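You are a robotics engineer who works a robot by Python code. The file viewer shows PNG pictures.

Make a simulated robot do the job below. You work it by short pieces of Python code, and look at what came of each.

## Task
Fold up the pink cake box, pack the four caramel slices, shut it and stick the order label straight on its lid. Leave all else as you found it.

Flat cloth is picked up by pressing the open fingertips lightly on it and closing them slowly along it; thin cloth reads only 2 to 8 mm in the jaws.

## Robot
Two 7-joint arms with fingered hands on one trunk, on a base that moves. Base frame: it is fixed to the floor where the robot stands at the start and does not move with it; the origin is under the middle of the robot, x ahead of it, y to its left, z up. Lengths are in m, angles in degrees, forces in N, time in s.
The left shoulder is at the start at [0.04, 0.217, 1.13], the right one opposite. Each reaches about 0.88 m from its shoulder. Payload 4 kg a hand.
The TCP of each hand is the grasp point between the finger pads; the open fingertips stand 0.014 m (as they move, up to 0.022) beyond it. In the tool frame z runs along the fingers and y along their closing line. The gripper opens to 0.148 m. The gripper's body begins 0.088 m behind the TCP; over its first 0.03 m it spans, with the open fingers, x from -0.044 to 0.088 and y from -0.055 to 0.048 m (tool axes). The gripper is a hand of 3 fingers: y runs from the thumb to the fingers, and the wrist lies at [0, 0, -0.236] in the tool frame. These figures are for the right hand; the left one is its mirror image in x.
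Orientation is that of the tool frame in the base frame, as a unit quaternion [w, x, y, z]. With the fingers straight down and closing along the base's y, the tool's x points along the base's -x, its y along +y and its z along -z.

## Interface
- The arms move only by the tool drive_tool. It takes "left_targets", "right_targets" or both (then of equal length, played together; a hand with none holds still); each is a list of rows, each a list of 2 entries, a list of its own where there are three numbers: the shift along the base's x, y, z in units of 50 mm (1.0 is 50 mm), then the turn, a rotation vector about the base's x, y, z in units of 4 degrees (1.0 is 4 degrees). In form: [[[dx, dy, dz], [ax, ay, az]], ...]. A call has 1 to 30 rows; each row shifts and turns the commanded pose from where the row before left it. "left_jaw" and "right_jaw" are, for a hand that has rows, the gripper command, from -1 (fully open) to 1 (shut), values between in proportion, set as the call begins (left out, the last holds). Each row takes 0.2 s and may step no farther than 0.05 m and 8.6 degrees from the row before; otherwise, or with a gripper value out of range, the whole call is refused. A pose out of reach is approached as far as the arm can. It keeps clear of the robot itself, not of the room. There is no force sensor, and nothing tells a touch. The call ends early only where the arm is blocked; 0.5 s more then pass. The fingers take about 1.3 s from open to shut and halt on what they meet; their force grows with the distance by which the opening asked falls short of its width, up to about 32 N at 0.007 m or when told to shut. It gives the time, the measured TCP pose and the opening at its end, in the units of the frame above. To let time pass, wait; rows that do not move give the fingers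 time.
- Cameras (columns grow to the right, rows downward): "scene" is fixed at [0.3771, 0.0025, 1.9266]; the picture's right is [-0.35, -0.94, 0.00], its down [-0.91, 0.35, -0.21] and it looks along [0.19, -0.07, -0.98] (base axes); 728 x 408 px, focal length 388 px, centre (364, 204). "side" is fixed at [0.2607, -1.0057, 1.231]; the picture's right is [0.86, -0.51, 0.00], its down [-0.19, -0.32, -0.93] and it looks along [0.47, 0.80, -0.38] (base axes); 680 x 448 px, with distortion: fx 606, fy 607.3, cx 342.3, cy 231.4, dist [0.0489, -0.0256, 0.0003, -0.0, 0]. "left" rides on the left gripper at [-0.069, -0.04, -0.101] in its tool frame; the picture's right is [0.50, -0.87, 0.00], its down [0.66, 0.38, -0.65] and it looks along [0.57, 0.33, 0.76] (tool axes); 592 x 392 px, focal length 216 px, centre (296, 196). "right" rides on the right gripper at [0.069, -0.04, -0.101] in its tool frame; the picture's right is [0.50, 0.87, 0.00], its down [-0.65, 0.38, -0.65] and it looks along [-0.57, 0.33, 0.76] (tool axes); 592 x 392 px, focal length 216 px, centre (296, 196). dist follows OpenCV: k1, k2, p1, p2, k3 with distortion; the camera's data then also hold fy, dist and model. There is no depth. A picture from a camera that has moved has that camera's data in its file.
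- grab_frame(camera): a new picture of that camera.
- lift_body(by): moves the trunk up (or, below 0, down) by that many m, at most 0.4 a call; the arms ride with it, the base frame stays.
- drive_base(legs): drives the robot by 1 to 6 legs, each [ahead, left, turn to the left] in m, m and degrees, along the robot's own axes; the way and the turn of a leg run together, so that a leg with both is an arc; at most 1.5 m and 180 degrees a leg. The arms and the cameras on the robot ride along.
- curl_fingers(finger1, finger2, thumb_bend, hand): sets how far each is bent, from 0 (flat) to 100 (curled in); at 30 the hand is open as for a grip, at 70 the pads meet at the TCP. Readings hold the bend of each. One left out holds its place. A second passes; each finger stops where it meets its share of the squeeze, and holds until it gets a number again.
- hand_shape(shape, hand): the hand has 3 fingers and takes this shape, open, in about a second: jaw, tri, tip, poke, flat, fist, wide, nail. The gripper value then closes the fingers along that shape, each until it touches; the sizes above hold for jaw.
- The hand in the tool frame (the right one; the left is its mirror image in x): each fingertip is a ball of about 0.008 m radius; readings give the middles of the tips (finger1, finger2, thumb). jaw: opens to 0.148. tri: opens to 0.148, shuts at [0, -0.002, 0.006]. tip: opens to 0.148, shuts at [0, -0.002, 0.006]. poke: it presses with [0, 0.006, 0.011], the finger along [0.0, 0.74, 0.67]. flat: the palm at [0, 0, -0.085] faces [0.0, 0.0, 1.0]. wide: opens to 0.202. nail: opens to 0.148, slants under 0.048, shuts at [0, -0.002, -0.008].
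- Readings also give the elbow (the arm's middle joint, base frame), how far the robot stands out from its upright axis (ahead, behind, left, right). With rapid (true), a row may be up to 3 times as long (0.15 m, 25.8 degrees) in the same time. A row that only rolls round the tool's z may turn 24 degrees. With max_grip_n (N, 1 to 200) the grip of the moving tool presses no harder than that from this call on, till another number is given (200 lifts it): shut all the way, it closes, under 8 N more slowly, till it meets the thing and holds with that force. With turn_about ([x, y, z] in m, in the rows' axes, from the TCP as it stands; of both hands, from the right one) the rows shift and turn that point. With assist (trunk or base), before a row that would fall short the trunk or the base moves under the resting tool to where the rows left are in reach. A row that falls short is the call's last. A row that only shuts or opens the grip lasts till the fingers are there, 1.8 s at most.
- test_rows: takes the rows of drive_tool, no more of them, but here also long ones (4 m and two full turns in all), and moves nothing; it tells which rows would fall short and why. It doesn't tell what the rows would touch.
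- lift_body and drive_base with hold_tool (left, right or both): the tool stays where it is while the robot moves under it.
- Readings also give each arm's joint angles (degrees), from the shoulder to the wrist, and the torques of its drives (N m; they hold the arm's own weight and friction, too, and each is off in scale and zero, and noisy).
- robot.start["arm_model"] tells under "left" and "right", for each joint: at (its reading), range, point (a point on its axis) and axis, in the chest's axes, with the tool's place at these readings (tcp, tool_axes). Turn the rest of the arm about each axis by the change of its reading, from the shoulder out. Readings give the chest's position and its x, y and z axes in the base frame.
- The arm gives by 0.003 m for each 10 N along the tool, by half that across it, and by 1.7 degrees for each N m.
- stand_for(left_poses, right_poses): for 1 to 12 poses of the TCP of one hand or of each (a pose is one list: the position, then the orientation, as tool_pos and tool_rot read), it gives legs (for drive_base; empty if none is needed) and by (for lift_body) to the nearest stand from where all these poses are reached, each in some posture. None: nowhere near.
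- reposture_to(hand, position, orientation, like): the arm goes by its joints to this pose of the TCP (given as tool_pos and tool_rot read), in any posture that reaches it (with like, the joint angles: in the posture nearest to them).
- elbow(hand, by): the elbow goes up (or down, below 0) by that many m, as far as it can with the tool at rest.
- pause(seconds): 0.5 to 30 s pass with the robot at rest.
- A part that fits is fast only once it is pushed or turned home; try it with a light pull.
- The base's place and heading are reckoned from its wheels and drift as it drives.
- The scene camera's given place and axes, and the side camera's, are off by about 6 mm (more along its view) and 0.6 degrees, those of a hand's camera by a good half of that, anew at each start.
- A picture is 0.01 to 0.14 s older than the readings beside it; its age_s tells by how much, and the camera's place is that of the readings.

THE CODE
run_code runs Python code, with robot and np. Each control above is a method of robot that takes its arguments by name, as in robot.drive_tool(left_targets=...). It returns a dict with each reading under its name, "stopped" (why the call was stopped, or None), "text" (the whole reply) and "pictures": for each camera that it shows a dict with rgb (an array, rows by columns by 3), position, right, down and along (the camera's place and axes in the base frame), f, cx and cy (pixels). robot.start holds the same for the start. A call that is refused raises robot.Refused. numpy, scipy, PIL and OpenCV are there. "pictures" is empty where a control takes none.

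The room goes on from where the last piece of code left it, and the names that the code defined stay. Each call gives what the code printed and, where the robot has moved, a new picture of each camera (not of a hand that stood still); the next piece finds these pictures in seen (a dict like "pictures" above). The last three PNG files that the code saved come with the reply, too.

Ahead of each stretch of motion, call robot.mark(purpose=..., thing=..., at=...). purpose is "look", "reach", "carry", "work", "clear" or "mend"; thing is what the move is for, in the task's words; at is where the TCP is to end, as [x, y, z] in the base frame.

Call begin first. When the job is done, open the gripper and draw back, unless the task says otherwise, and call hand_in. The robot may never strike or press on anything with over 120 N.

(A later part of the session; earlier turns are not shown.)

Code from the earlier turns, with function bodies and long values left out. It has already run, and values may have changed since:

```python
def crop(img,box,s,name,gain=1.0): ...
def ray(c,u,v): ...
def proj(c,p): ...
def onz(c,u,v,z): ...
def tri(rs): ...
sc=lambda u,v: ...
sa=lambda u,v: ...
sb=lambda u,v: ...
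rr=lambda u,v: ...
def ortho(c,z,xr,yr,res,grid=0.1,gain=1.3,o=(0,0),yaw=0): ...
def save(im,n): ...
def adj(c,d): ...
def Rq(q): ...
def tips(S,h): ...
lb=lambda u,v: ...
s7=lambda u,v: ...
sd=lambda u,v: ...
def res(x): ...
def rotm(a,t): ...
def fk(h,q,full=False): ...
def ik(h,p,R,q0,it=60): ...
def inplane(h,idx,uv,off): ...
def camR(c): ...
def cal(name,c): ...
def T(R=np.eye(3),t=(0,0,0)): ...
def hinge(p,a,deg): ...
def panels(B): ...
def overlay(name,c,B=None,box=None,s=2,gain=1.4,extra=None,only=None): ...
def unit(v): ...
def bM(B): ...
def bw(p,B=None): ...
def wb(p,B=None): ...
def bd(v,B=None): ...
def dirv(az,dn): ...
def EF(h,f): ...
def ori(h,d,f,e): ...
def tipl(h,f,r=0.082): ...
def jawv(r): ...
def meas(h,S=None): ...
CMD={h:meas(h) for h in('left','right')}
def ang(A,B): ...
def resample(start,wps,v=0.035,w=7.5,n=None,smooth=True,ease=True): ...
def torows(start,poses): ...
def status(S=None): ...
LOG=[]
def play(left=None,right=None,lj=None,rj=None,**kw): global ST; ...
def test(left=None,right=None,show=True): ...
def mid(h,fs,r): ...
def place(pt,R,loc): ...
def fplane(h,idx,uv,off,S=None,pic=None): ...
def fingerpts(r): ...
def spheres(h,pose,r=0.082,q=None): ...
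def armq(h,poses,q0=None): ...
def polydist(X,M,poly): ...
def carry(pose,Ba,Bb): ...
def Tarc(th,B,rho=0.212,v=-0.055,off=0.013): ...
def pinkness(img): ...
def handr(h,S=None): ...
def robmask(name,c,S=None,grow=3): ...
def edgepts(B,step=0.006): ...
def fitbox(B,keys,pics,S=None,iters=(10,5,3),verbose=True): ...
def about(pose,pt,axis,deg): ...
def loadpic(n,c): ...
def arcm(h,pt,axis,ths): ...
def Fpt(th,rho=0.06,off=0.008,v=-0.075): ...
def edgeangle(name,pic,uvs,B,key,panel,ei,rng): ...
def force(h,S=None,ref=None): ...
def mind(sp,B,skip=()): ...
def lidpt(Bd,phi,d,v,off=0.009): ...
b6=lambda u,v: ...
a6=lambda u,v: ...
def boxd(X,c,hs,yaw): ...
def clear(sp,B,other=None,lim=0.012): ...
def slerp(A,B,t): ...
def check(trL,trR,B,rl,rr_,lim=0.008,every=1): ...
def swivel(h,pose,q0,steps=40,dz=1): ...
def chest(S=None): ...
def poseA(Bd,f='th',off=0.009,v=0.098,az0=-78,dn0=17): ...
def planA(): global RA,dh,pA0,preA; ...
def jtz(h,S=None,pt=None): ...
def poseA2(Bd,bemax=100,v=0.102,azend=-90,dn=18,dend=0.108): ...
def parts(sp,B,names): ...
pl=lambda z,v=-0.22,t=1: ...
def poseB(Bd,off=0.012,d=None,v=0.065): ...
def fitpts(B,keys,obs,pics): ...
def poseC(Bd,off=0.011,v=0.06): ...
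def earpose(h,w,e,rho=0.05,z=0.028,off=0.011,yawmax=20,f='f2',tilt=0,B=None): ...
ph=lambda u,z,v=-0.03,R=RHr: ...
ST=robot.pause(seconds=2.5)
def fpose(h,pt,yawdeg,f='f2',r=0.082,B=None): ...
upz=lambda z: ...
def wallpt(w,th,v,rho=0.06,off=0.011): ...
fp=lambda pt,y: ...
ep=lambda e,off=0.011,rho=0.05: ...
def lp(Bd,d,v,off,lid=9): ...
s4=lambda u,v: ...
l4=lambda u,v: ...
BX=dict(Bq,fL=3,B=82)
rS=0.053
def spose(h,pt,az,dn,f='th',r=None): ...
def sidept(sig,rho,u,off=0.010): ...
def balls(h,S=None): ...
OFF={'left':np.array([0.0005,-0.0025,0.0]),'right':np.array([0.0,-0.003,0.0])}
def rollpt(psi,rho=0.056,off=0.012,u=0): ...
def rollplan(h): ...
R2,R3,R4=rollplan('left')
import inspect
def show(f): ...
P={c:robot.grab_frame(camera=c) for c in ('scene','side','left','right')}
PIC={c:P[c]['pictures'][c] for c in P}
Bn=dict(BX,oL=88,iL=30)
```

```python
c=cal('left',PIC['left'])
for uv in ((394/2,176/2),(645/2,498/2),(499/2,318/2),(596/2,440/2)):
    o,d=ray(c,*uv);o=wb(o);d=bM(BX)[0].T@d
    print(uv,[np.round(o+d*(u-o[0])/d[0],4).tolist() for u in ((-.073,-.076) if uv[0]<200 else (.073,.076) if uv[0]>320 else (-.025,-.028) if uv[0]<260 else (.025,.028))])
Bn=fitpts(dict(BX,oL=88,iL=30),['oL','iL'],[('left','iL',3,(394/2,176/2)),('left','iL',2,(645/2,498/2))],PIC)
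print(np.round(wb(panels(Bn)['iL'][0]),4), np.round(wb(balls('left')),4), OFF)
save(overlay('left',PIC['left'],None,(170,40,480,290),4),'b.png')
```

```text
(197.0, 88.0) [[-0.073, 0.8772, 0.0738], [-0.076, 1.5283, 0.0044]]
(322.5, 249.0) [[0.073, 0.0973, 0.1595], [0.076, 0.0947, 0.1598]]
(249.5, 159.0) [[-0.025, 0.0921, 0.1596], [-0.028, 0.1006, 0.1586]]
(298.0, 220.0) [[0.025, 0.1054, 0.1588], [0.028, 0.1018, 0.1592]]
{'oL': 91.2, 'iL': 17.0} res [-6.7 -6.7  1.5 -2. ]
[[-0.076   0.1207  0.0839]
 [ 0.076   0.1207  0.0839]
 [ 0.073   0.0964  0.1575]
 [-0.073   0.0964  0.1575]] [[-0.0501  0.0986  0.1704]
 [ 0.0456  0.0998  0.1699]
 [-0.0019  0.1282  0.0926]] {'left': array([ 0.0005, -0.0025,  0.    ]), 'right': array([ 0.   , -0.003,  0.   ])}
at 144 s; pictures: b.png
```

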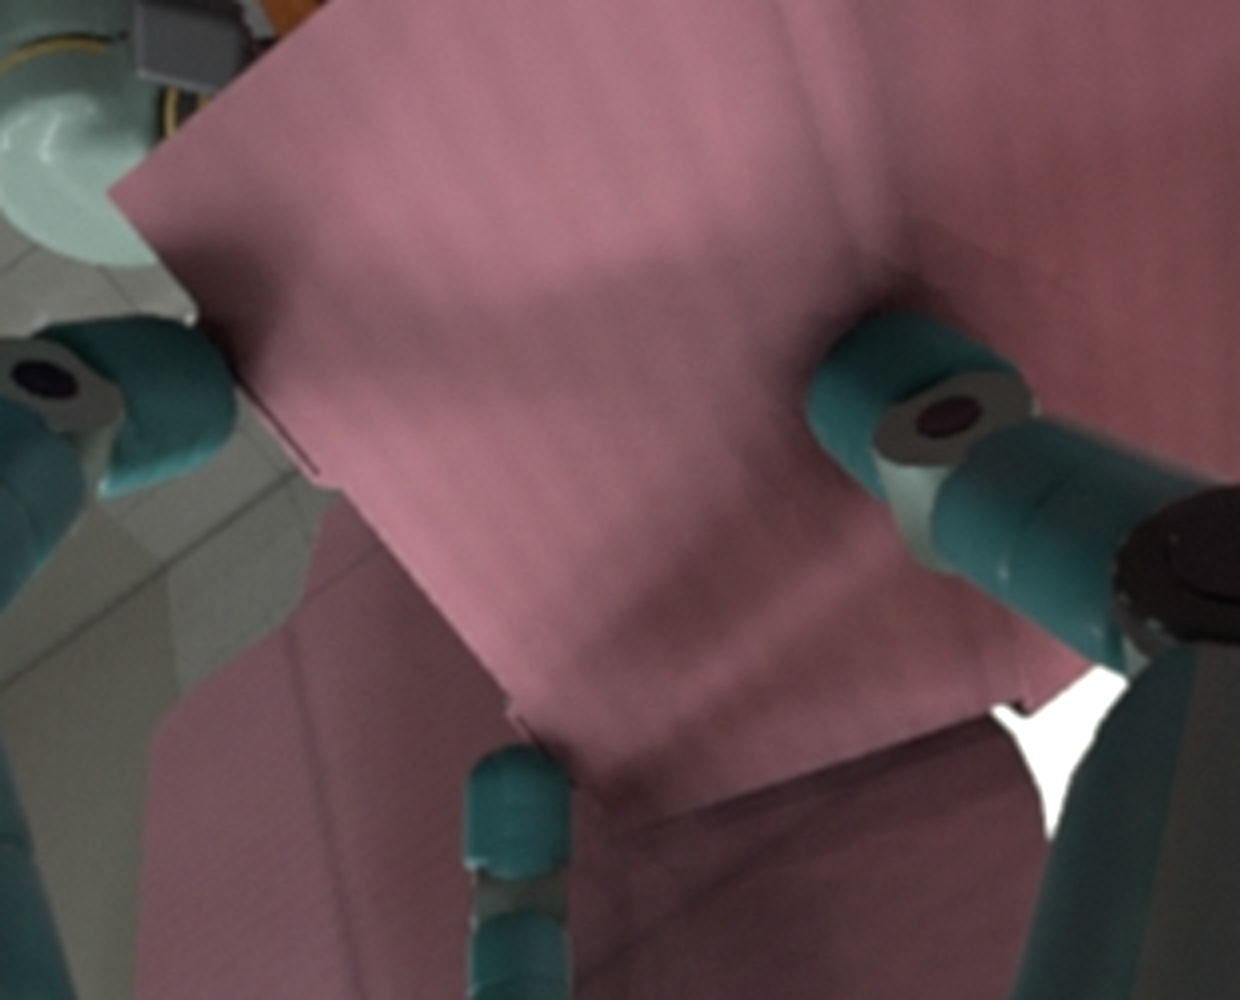

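```python
wps=[spose('left',[0,0.1335,0.084],90,17.5),spose('left',[0,0.1345,0.072],90,21)]+R3[4:]+R4
tr=resample(CMD['left'],wps,v=0.018,w=6.5)
check(tr,None,dict(BX,oL=88,iL=100),rS,0.033,lim=0.004,every=3)
r=test(left=tr)
```

```text
0 L {'oL': 'th2 -7', 'iL': 'th2 -5'} R {}
3 L {'eFL': 'th2 4', 'oL': 'th2 -7'} R {}
6 L {'eFL': 'th2 4', 'oL': 'th2 -6'} R {}
9 L {'eFL': 'th2 4', 'oL': 'th2 -5', 'iL': 'f12 -1'} R {}
N 11 ik 0.0002 0.0002 [ 113.    0. -138.   98.  119.  -33.   20.] [  79.   46. -112.   86.  -40.   36.  144.]
every row is in reach
left fingertips at the last pose, as now bent (base frame): [[0.505, -0.362, 0.902], [0.592, -0.335, 0.902], [0.527, -0.276, 0.882]]
at 144 s; pictures: scene, side
```

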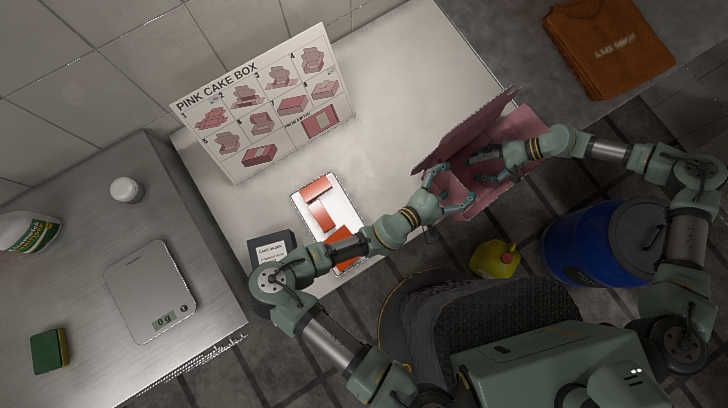

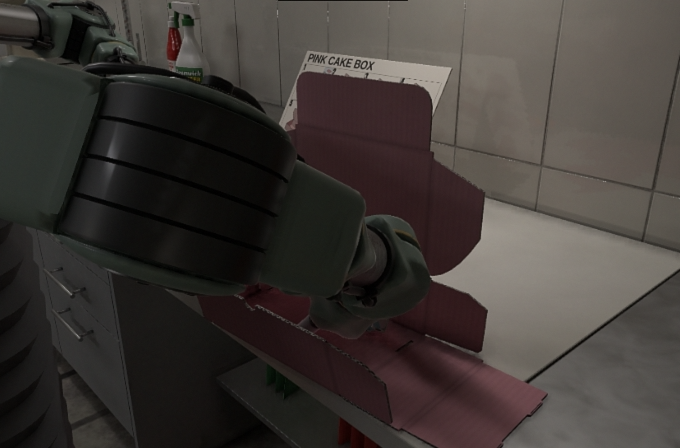

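```python
robot.mark(purpose='work',thing='left inner side panel of the pink cake box',at=tr[-1][0].tolist())
play(left=tr);status()
```

```text
t 147.1 stopped: None
left pos [ 0.5394 -0.3292  0.9176] err mm [-3.7 -4.6 17.1] deg 1.1 open 0.0753 bend [46.0, 46.0, 53.0] 
   q [115.4, 0.2, -136.5, 99.3, 121.5, -35.4, 22.0] tq [4.69, 0.73, -7.31, -0.51, -0.92, -2.32, -0.33] 
   tips(box) [[-0.0496, 0.0517, 0.0974], [0.0414, 0.0519, 0.0982], [-0.0054, 0.1089, 0.0891]]
right pos [ 0.5877 -0.4217  0.8491] err mm [ 1.4  0.8 11.4] deg 0.5 open 0.0496 bend [57.0, 56.0, 56.0] 
   q [79.4, 46.7, -112.4, 87.4, -40.1, 34.5, 144.9] tq [6.94, 1.21, -1.67, 1.38, -1.25, 0.71, -0.01] 
   tips(box) [[0.0292, -0.0033, 0.0508], [0.0369, -0.0437, 0.0126], [-0.0115, -0.0138, 0.013]]
at 147 s; pictures: scene, left, side
```

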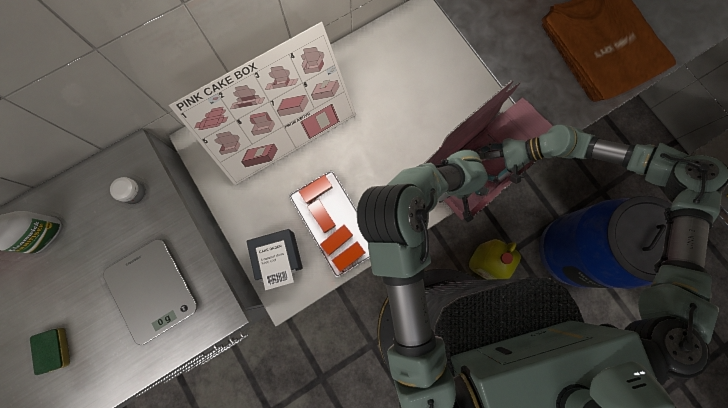

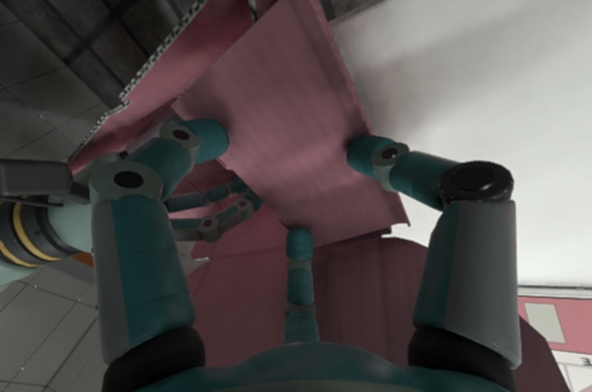

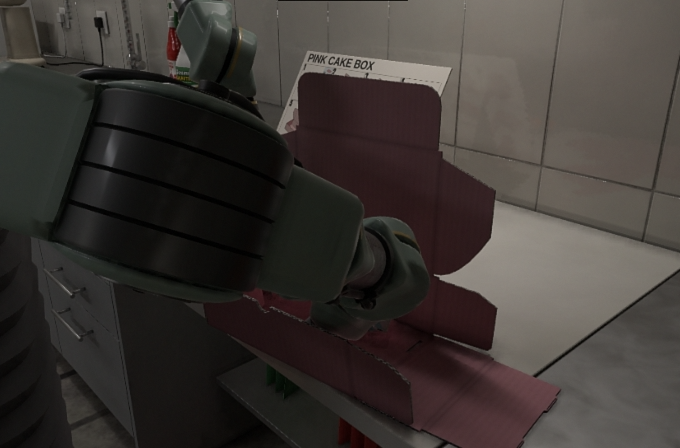

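```python
PIC=dict(seen)
B1=fitbox(dict(BX,oL=90,iL=85,y=BX['y']-0.008),['x','y','yaw','F','B','lid','eBR','eFR'],{'side':PIC['side'],'scene':PIC['scene']},ST)
save(overlay('side',PIC['side'],B1,(180,60,600,448),3),'a.png')
save(overlay('left',PIC['left'],B1,None,2),'b.png')
save(overlay('scene',PIC['scene'],None,(400,70,620,260),5),'c.png')
print(np.round(wb(balls('left'),B1),4),np.round(wb(balls('right'),B1),4))
```

```text
{'x': (0.5705, 0.0004), 'y': (-0.415, 0.0003), 'yaw': (20.9, 0.1), 'F': (81.9, 0.6), 'B': (74.8, 0.7), 'lid': (18.5, 0.9), 'eBR': (-1.7, 1.3), 'eFR': (165.5, 50.0)} [188, 113] med 0.44
[[-0.0481  0.0653  0.0968]
 [ 0.0479  0.0592  0.0976]
 [ 0.0025  0.1237  0.0874]] [[ 0.0313  0.0089  0.0526]
 [ 0.0368 -0.0356  0.0109]
 [-0.0138  0.0004  0.0111]]
at 147 s; pictures: a.png, b.png, c.png
```

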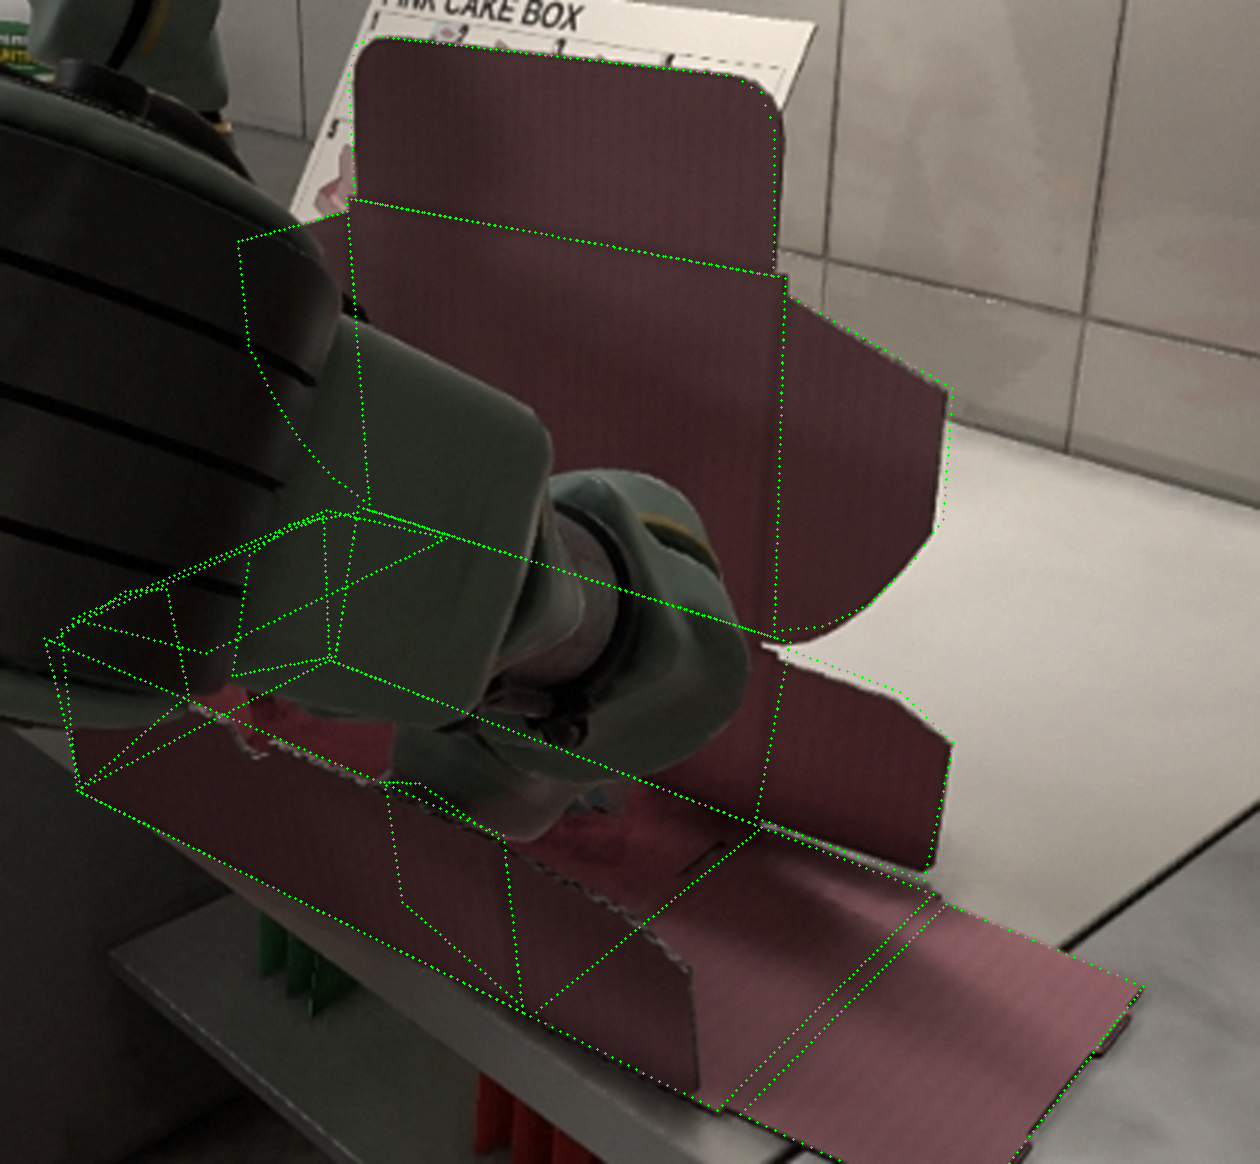

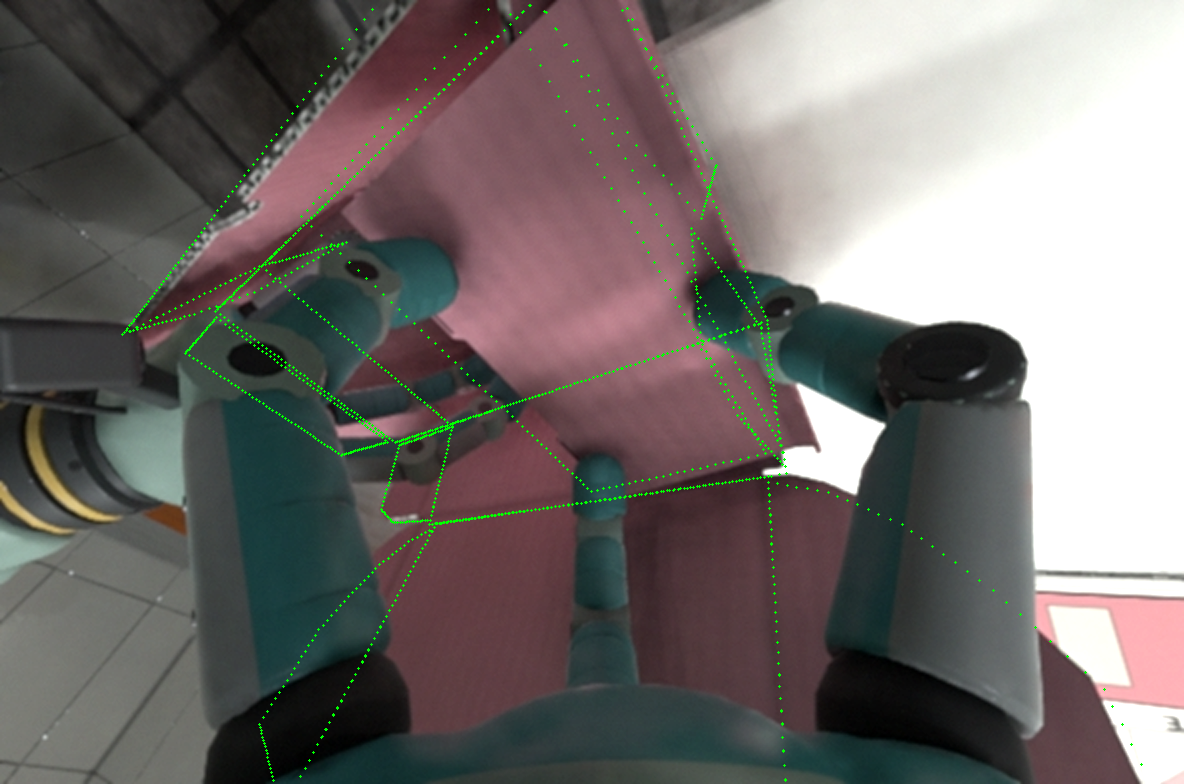

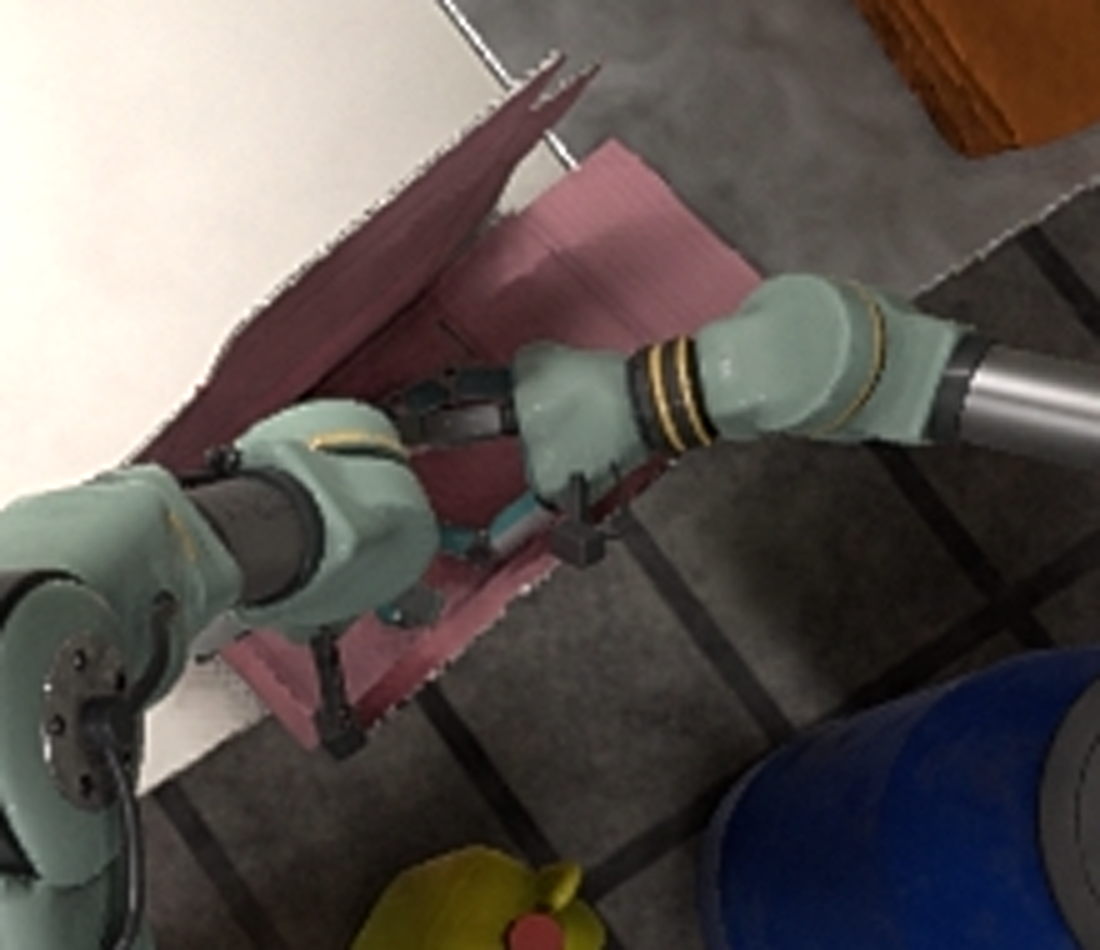

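```python
PIC['right']=robot.grab_frame(camera='right')['pictures']['right']
B1['eFR']=0
B2=fitpts(dict(B1,oL=78,iL=95),['oL','iL'],[('left','oL',2,(820/2,452/2)),('left','iL',(2,3),(500/2,390/2)),('left','iL',(2,3),(470/2,345/2)),('left','iL',(1,2),(700/2,472/2))],PIC)
print(np.round(wb(panels(B2)['iL'][0],B2),4))
save(overlay('right',PIC['right'],B2,None,2,gain=1.8),'a.png')
save(overlay('right',PIC['right'],None,None,2,gain=2.2),'c.png')
save(overlay('left',PIC['left'],B2,(100,0,460,300),3,only=['oL','iL','B','F','eFL','eBL']),'b.png')
```

```text
{'oL': 80.8, 'iL': 90.9} res [-2.6 -7.7  3.  -2.4 -0.6]
[[-0.076   0.1317  0.0816]
 [ 0.076   0.1317  0.0816]
 [ 0.073   0.055   0.0928]
 [-0.073   0.055   0.0928]]
at 149 s; pictures: a.png, c.png, b.png
```

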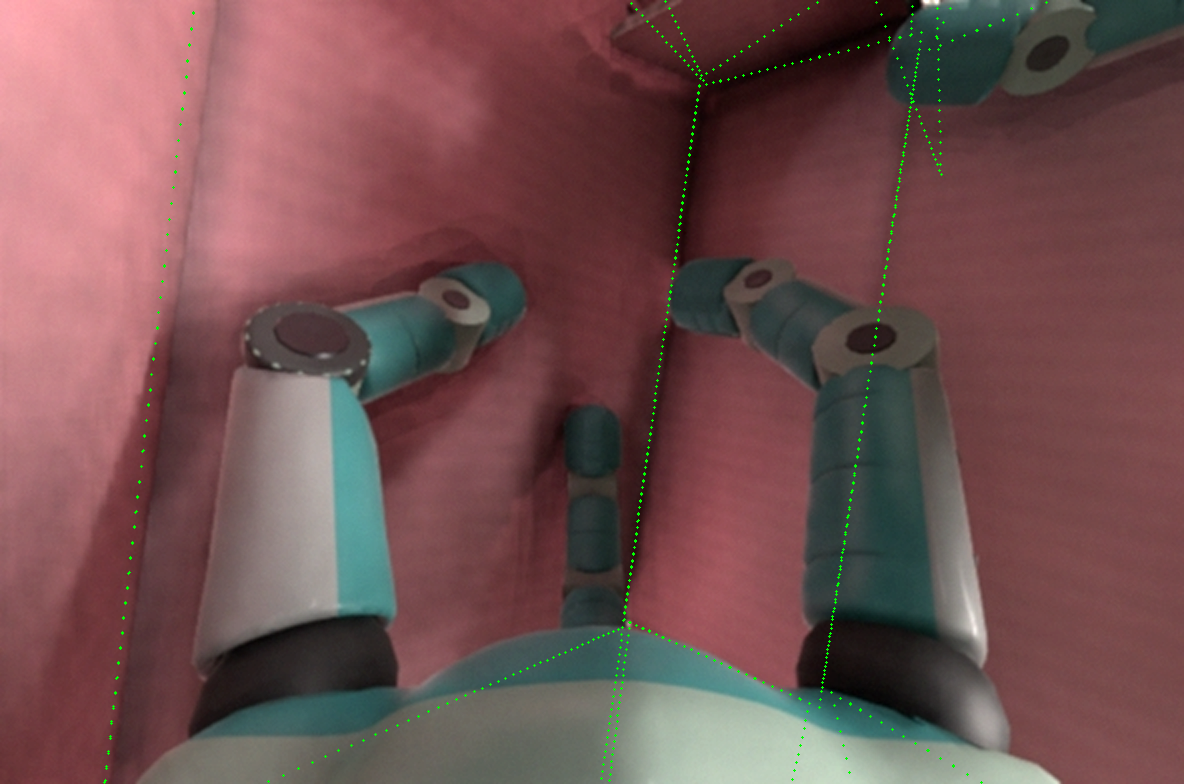

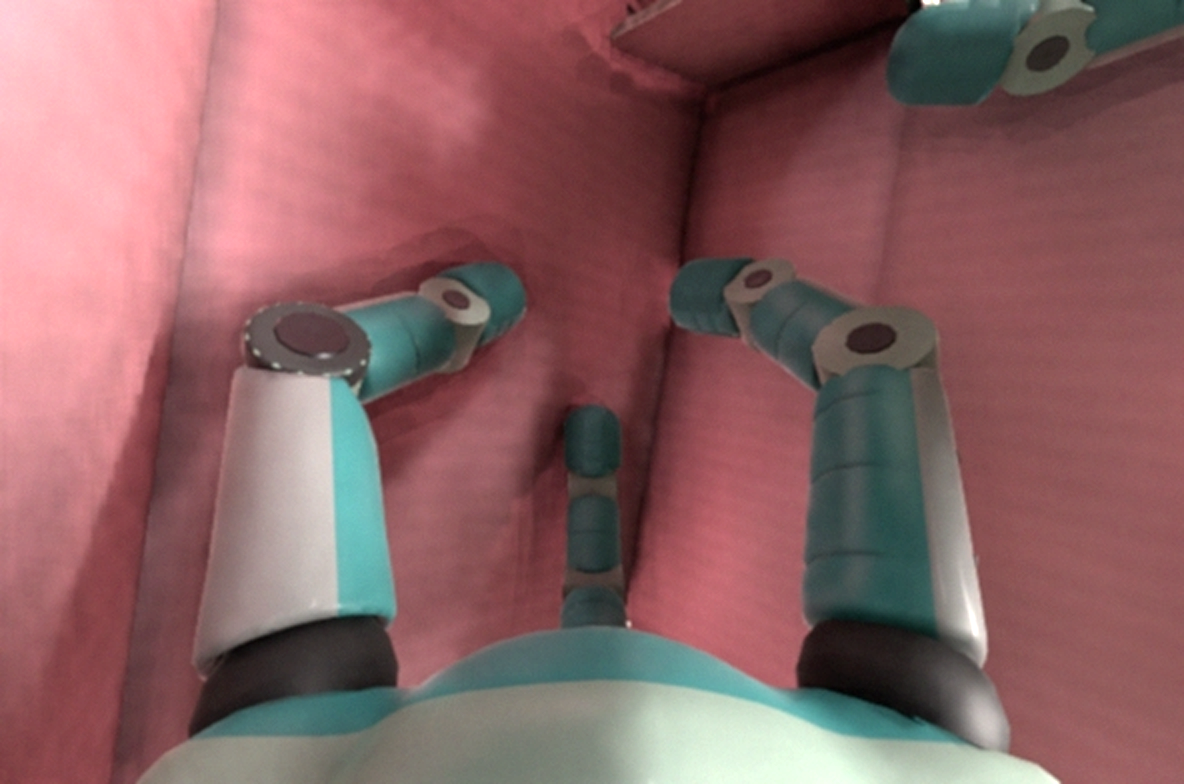

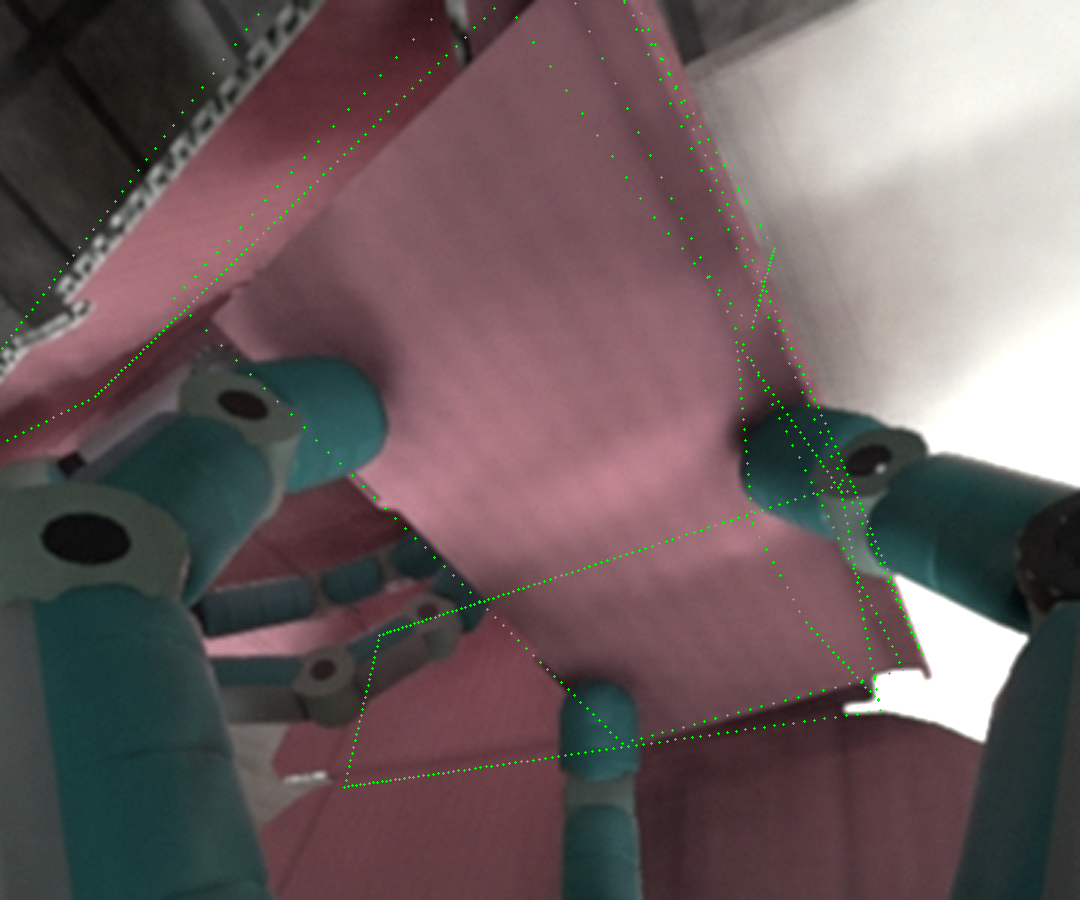

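```python
c=cal('right',PIC['right'])
for uv in ((613/2,38/2),(706/2,92/2),(645/2,15/2),(680/2,0),(905/2,27/2),(800/2,60/2),(632/2,5/2)):
    o,d=ray(c,*uv);o=wb(o,B2);d=bM(B2)[0].T@d
    print(uv,np.round(o,3),[np.round(o+d*(vv-o[1])/d[1],4).tolist() for vv in (0.085,0.10,0.11,0.12)])
save(overlay('right',PIC['right'],None,(270,0,500,80),6,gain=2.6),'a.png')
c=cal('left',PIC['left'])
save(overlay('left',PIC['left'],None,(200,0,360,80),7,gain=2.0),'b.png')
save(overlay('scene',PIC['scene'],B2,(430,170,500,230),14,gain=1.6,only=['oL','F','eFL']),'c.png')
```

```text
(306.5, 19.0) [-0.075 -0.016  0.12 ] [[0.0079, 0.085, 0.0216], [0.0203, 0.1, 0.0069], [0.0286, 0.11, -0.003], [0.0368, 0.12, -0.0128]]
(353.0, 46.0) [-0.075 -0.016  0.12 ] [[0.0428, 0.085, 0.0313], [0.0604, 0.1, 0.0181], [0.0721, 0.11, 0.0092], [0.0838, 0.12, 0.0004]]
(322.5, 7.5) [-0.075 -0.016  0.12 ] [[0.0075, 0.085, 0.034], [0.0199, 0.1, 0.0212], [0.0281, 0.11, 0.0126], [0.0363, 0.12, 0.004]]
(340.0, 0) [-0.075 -0.016  0.12 ] [[0.0095, 0.085, 0.0441], [0.0221, 0.1, 0.0327], [0.0306, 0.11, 0.0252], [0.039, 0.12, 0.0176]]
(452.5, 13.5) [-0.075 -0.016  0.12 ] [[0.0504, 0.085, 0.0848], [0.0692, 0.1, 0.0795], [0.0817, 0.11, 0.0759], [0.0942, 0.12, 0.0724]]
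(400.0, 30.0) [-0.075 -0.016  0.12 ] [[0.0464, 0.085, 0.0603], [0.0645, 0.1, 0.0513], [0.0766, 0.11, 0.0453], [0.0887, 0.12, 0.0394]]
(316.0, 2.5) [-0.075 -0.016  0.12 ] [[0.003, 0.085, 0.0332], [0.0147, 0.1, 0.0203], [0.0225, 0.11, 0.0116], [0.0303, 0.12, 0.0029]]
at 149 s; pictures: a.png, b.png, c.png
```

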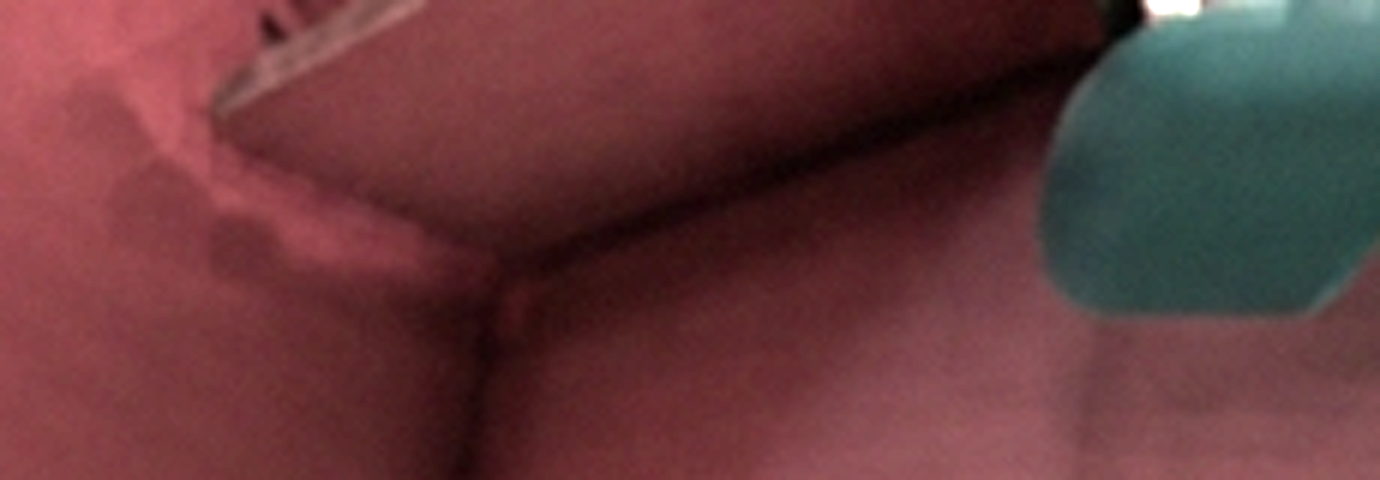

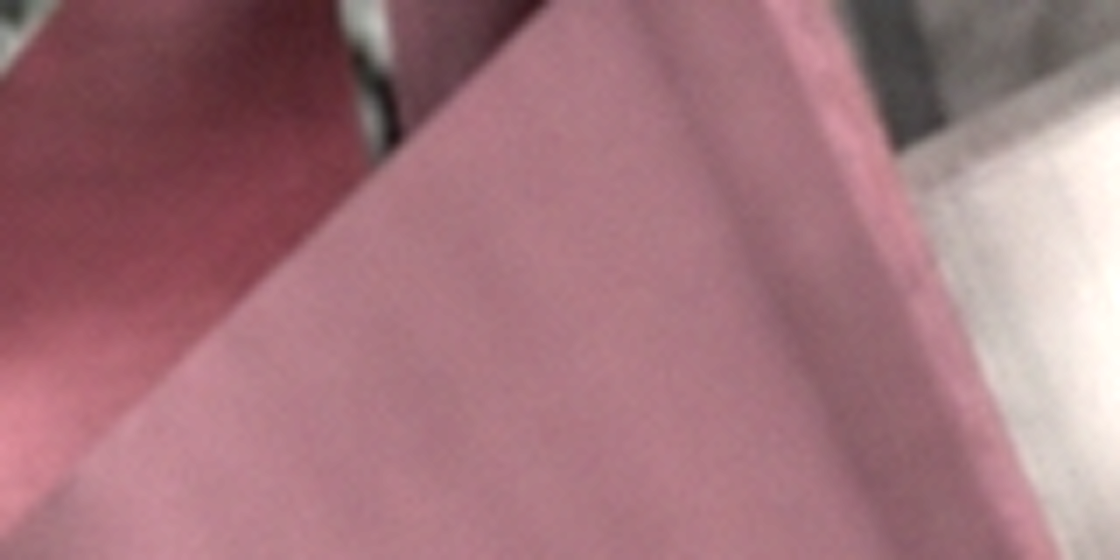

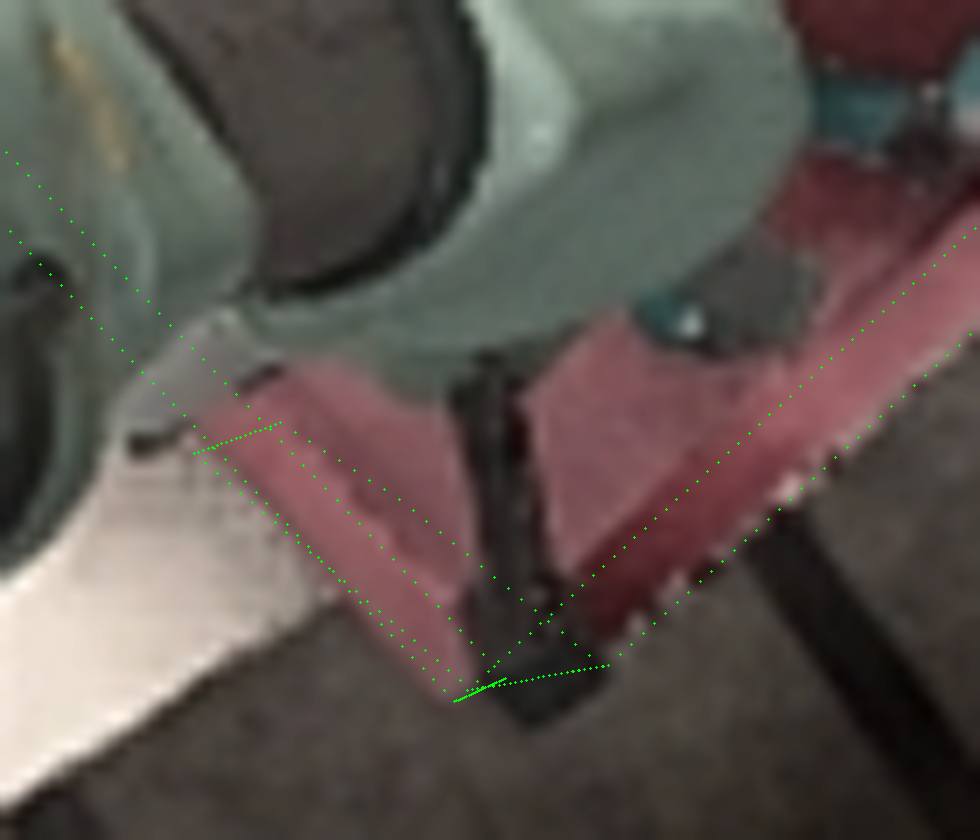

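```python
BX=dict(B2,eBL=110,B=78)
print(ST['left_fingertips'])
def tz(r): return float(np.interp(r,[0.008,0.02,0.035,0.05,0.065,0.082],[0.006,0.011,0.0135,0.0135,0.011,0.006]))+0.001
def lpose(h,vf,zf,dn,r,u=0,f='ff'):
    """pose with the ball centres of f1/f2 (or thumb) at (u,vf,zf) in the box frame"""
    s=1 if h=='left' else -1
    R=spose(h,[0,0,0],90,dn)[1]
    loc=np.array([0,(r+0.003)*0.5,tz(r)]) if f=='ff' else np.array([0,-(r+0.003),tz(r)])
    return place(bw(np.array([u,s*vf,zf])+OFF[h]),R,loc)
for S in LOG[-60::4]:
    t=np.array(S['left_fingertips'])[2];print(np.round([-t[1],t[2]],4),end=' ')
print()
print(np.round(wb(CMD['left'][0]),4),np.round(wb(meas('left')[0]),4),np.round(wb(lpose('left',0.090,0.112,75,0.040)[0]),4))
```

```text
[[-0.0455, 0.0261, 0.0067], [0.0455, 0.027, 0.0062], [-0.0007, -0.031, 0.001]]
[0.0394 0.0058] [0.0394 0.0058] [0.0394 0.0058] [0.027  0.0063] [0.0538 0.0057] [0.0548 0.0063] [0.0548 0.0063] [0.0819 0.0057] [0.0819 0.0057] [0.0525 0.0058] 
[0.0066 0.0942 0.0805] [0.0015 0.0912 0.0976] [0.0005 0.112  0.1204]
at 149 s; pictures: none, as the robot has not moved
```

```python
def tz(r): return 0.007
a=lpose('left',0.093,0.112,75,0.034);m=(a[0]+bd([0,-0.010,-0.022]),slerp(CMD['left'],a,0.6)[1])
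tr=resample(CMD['left'],[m,a],n=5,smooth=False)
print([np.round(wb(p),4).tolist() for p,R in tr])
robot.mark(purpose='mend',thing='left side wall of the pink cake box',at=a[0].tolist())
play(left=tr,lj=jawv(0.034));status()
```

```text
Traceback (most recent call last):
  File "code103", line 3, in <module>
    a=lpose('left',0.093,0.112,75,0.034);m=(a[0]+bd([0,-0.010,-0.022]),slerp(CMD['left'],a,0.6)[1])
                                                                       ~~~~~^^^^^^^^^^^^^^^^^^^
  File "code44", line 19, in slerp
    def slerp(A,B,t): return Slerp([0,1],Rot.from_matrix([A,B]))(t).as_matrix()
                                         ~~~~~~~~~~~~~~~^^^^^^^
ValueError: setting an array element with a sequence. The requested array has an inhomogeneous shape after 3 dimensions. The detected shape was (2, 2, 3) + inhomogeneous part.
at 149 s; pictures: none, as the robot has not moved
```

```python
a=lpose('left',0.093,0.112,75,0.034);m=(a[0]+bd([0,-0.010,-0.022]),slerp(CMD['left'][1],a[1],0.6))
tr=resample(CMD['left'],[m,a],n=5,smooth=False)
print([np.round(wb(p),4).tolist() for p,R in tr])
robot.mark(purpose='mend',thing='left side wall of the pink cake box',at=a[0].tolist())
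play(left=tr,lj=jawv(0.034));status()
```

```text
[[0.0044, 0.0964, 0.0847], [0.0005, 0.1004, 0.0925], [0.0005, 0.1044, 0.1013], [0.0005, 0.1084, 0.11], [0.0005, 0.1102, 0.114]]
t 150.9 stopped: None
left pos [ 0.5292 -0.307   0.9393] err mm [-2.5  4.9  5.3] deg 1.3 open 0.0352 bend [73.0, 72.0, 59.0] 
   q [116.6, 5.7, -131.4, 105.5, 115.2, -41.9, 33.8] tq [12.23, -0.67, 4.45, -1.84, -0.25, 1.04, -0.03] 
   tips(box) [[-0.0041, 0.1097, 0.1236], [0.0076, 0.1105, 0.1241], [-0.0003, 0.1391, 0.1104]]
right pos [ 0.5878 -0.421   0.8483] err mm [ 1.5  1.5 10.6] deg 0.2 open 0.0484 bend [57.0, 57.0, 57.0] 
   q [79.6, 47.0, -112.7, 87.8, -40.2, 34.7, 145.1] tq [7.12, 0.14, -0.8, 1.35, -1.26, 0.41, -0.17] 
   tips(box) [[0.0302, 0.0074, 0.0499], [0.0337, -0.0325, 0.0112], [-0.0114, -0.0003, 0.0124]]
at 151 s; pictures: scene, left, side
```

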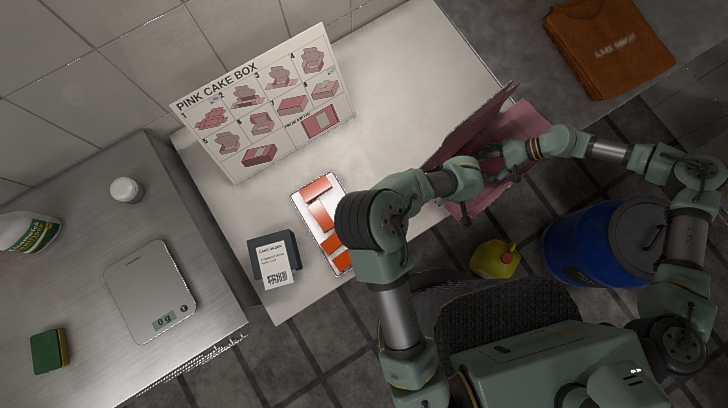

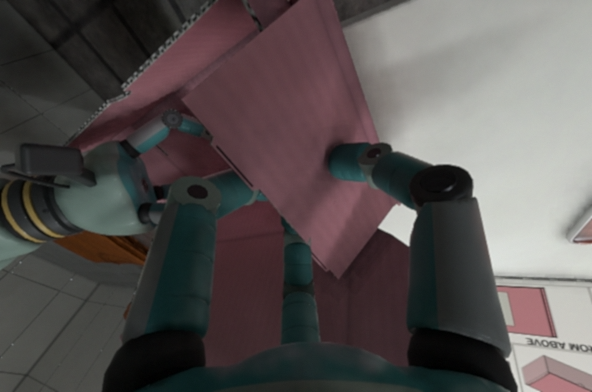

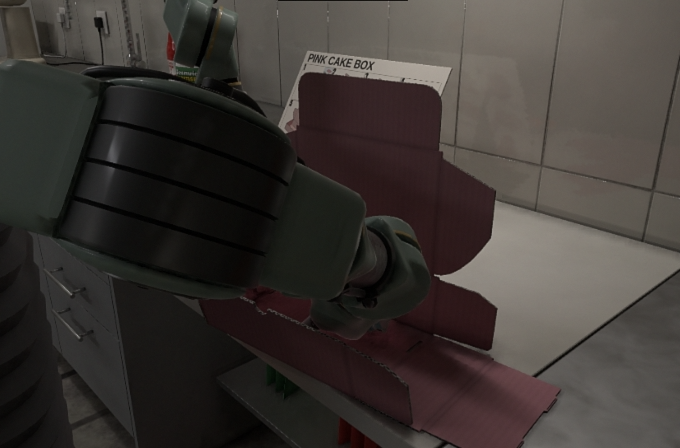

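```python
PIC=dict(seen);PIC['right']=robot.grab_frame(camera='right')['pictures']['right']
print(ST['text'][:1500]);print(ST['left_fingertips'],np.round(wb(balls('left')),4))
B3=fitpts(dict(BX,oL=65,iL=60),['oL','iL'],[('left','iL',3,(183,97)),('left','iL',2,(340,279))],PIC)
print(np.round(wb(panels(B3)['iL'][0],B3),4))
save(overlay('right',PIC['right'],B3,(200,0,560,200),3,gain=2.2),'a.png')
save(overlay('left',PIC['left'],B3,(100,0,500,320),3,gain=1.8,only=['oL','iL','B','F','eFL','eBL']),'b.png')
save(overlay('scene',PIC['scene'],B3,(400,140,510,240),10,gain=1.6,only=['oL','iL','F','eFL']),'c.png')
```

```text
clock: 150.9
left_tool_pos: [0.5292, -0.307, 0.9393]
left_tool_rot: [0.117, 0.976, 0.181, 0.024]
left_opening: 0.0352
left_shape: jaw
left_bend: [73.0, 72.0, 59.0]
left_fingertips: [[-0.004, 0.0068, -0.0028], [0.0077, 0.0061, -0.0034], [-0.0002, -0.0249, 0.0031]]
left_joint angles: [116.6, 5.7, -131.4, 105.5, 115.2, -41.9, 33.8]
left_joint torques: [12.23, -0.67, 4.45, -1.84, -0.25, 1.04, -0.03]
left_elbow: [0.4664, -0.0404, 1.3448]
right_tool_pos: [0.5878, -0.421, 0.8483]
right_tool_rot: [-0.165, 0.551, 0.71, 0.406]
right_opening: 0.0484
right_shape: jaw
right_bend: [57.0, 57.0, 57.0]
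right_fingertips: [[0.0273, 0.0176, 0.0064], [-0.0284, 0.0161, 0.0066], [-0.0004, -0.0317, 0.0051]]
right_joint angles: [79.6, 47.0, -112.7, 87.8, -40.2, 34.7, 145.1]
right_joint torques: [7.12, 0.14, -0.8, 1.35, -1.26, 0.41, -0.17]
right_elbow: [0.3331, -0.7267, 1.1378]
left joints allow a turn about the tool's z of: [220.0, -160.0]
trunk travel left (down, up): [-0.37, 0.136]
robot x, y, heading: [0.0736, -0.2385, -5.1]
stands out: [0.586, 0.276, 0.3, 0.542]
chest position: [0.0717, -0.2373, 1.1981]
chest axes: [[0.9962, -0.087, -0.0013], [0.087, 0.9962, 0.0003], [0.0013, -0.0004, 1.0]]
[[-0.004, 0.0068, -0.0028], [0.0077, 0.0061, -0.0034], [-0.0002, -0.0249, 0.0031]] [[-0.0056  0.1069  0.1232]
 [ 0.0099  0.1085  0.1236]
 [-0.0004  0.1418  0.1087]]
{'oL': 62.9, 'iL': 65.1} res [-12.7 -15.1  -0.5  -3.7]
[[-0.076   0.1579  0.0755]
 [ 0.076   0.1579  0.0755]
 [ 0.073   0.1102  0.1366]
 [-0.073   0.1102  0.1366]]
at 151 s; pictures: a.png, b.png, c.png
```

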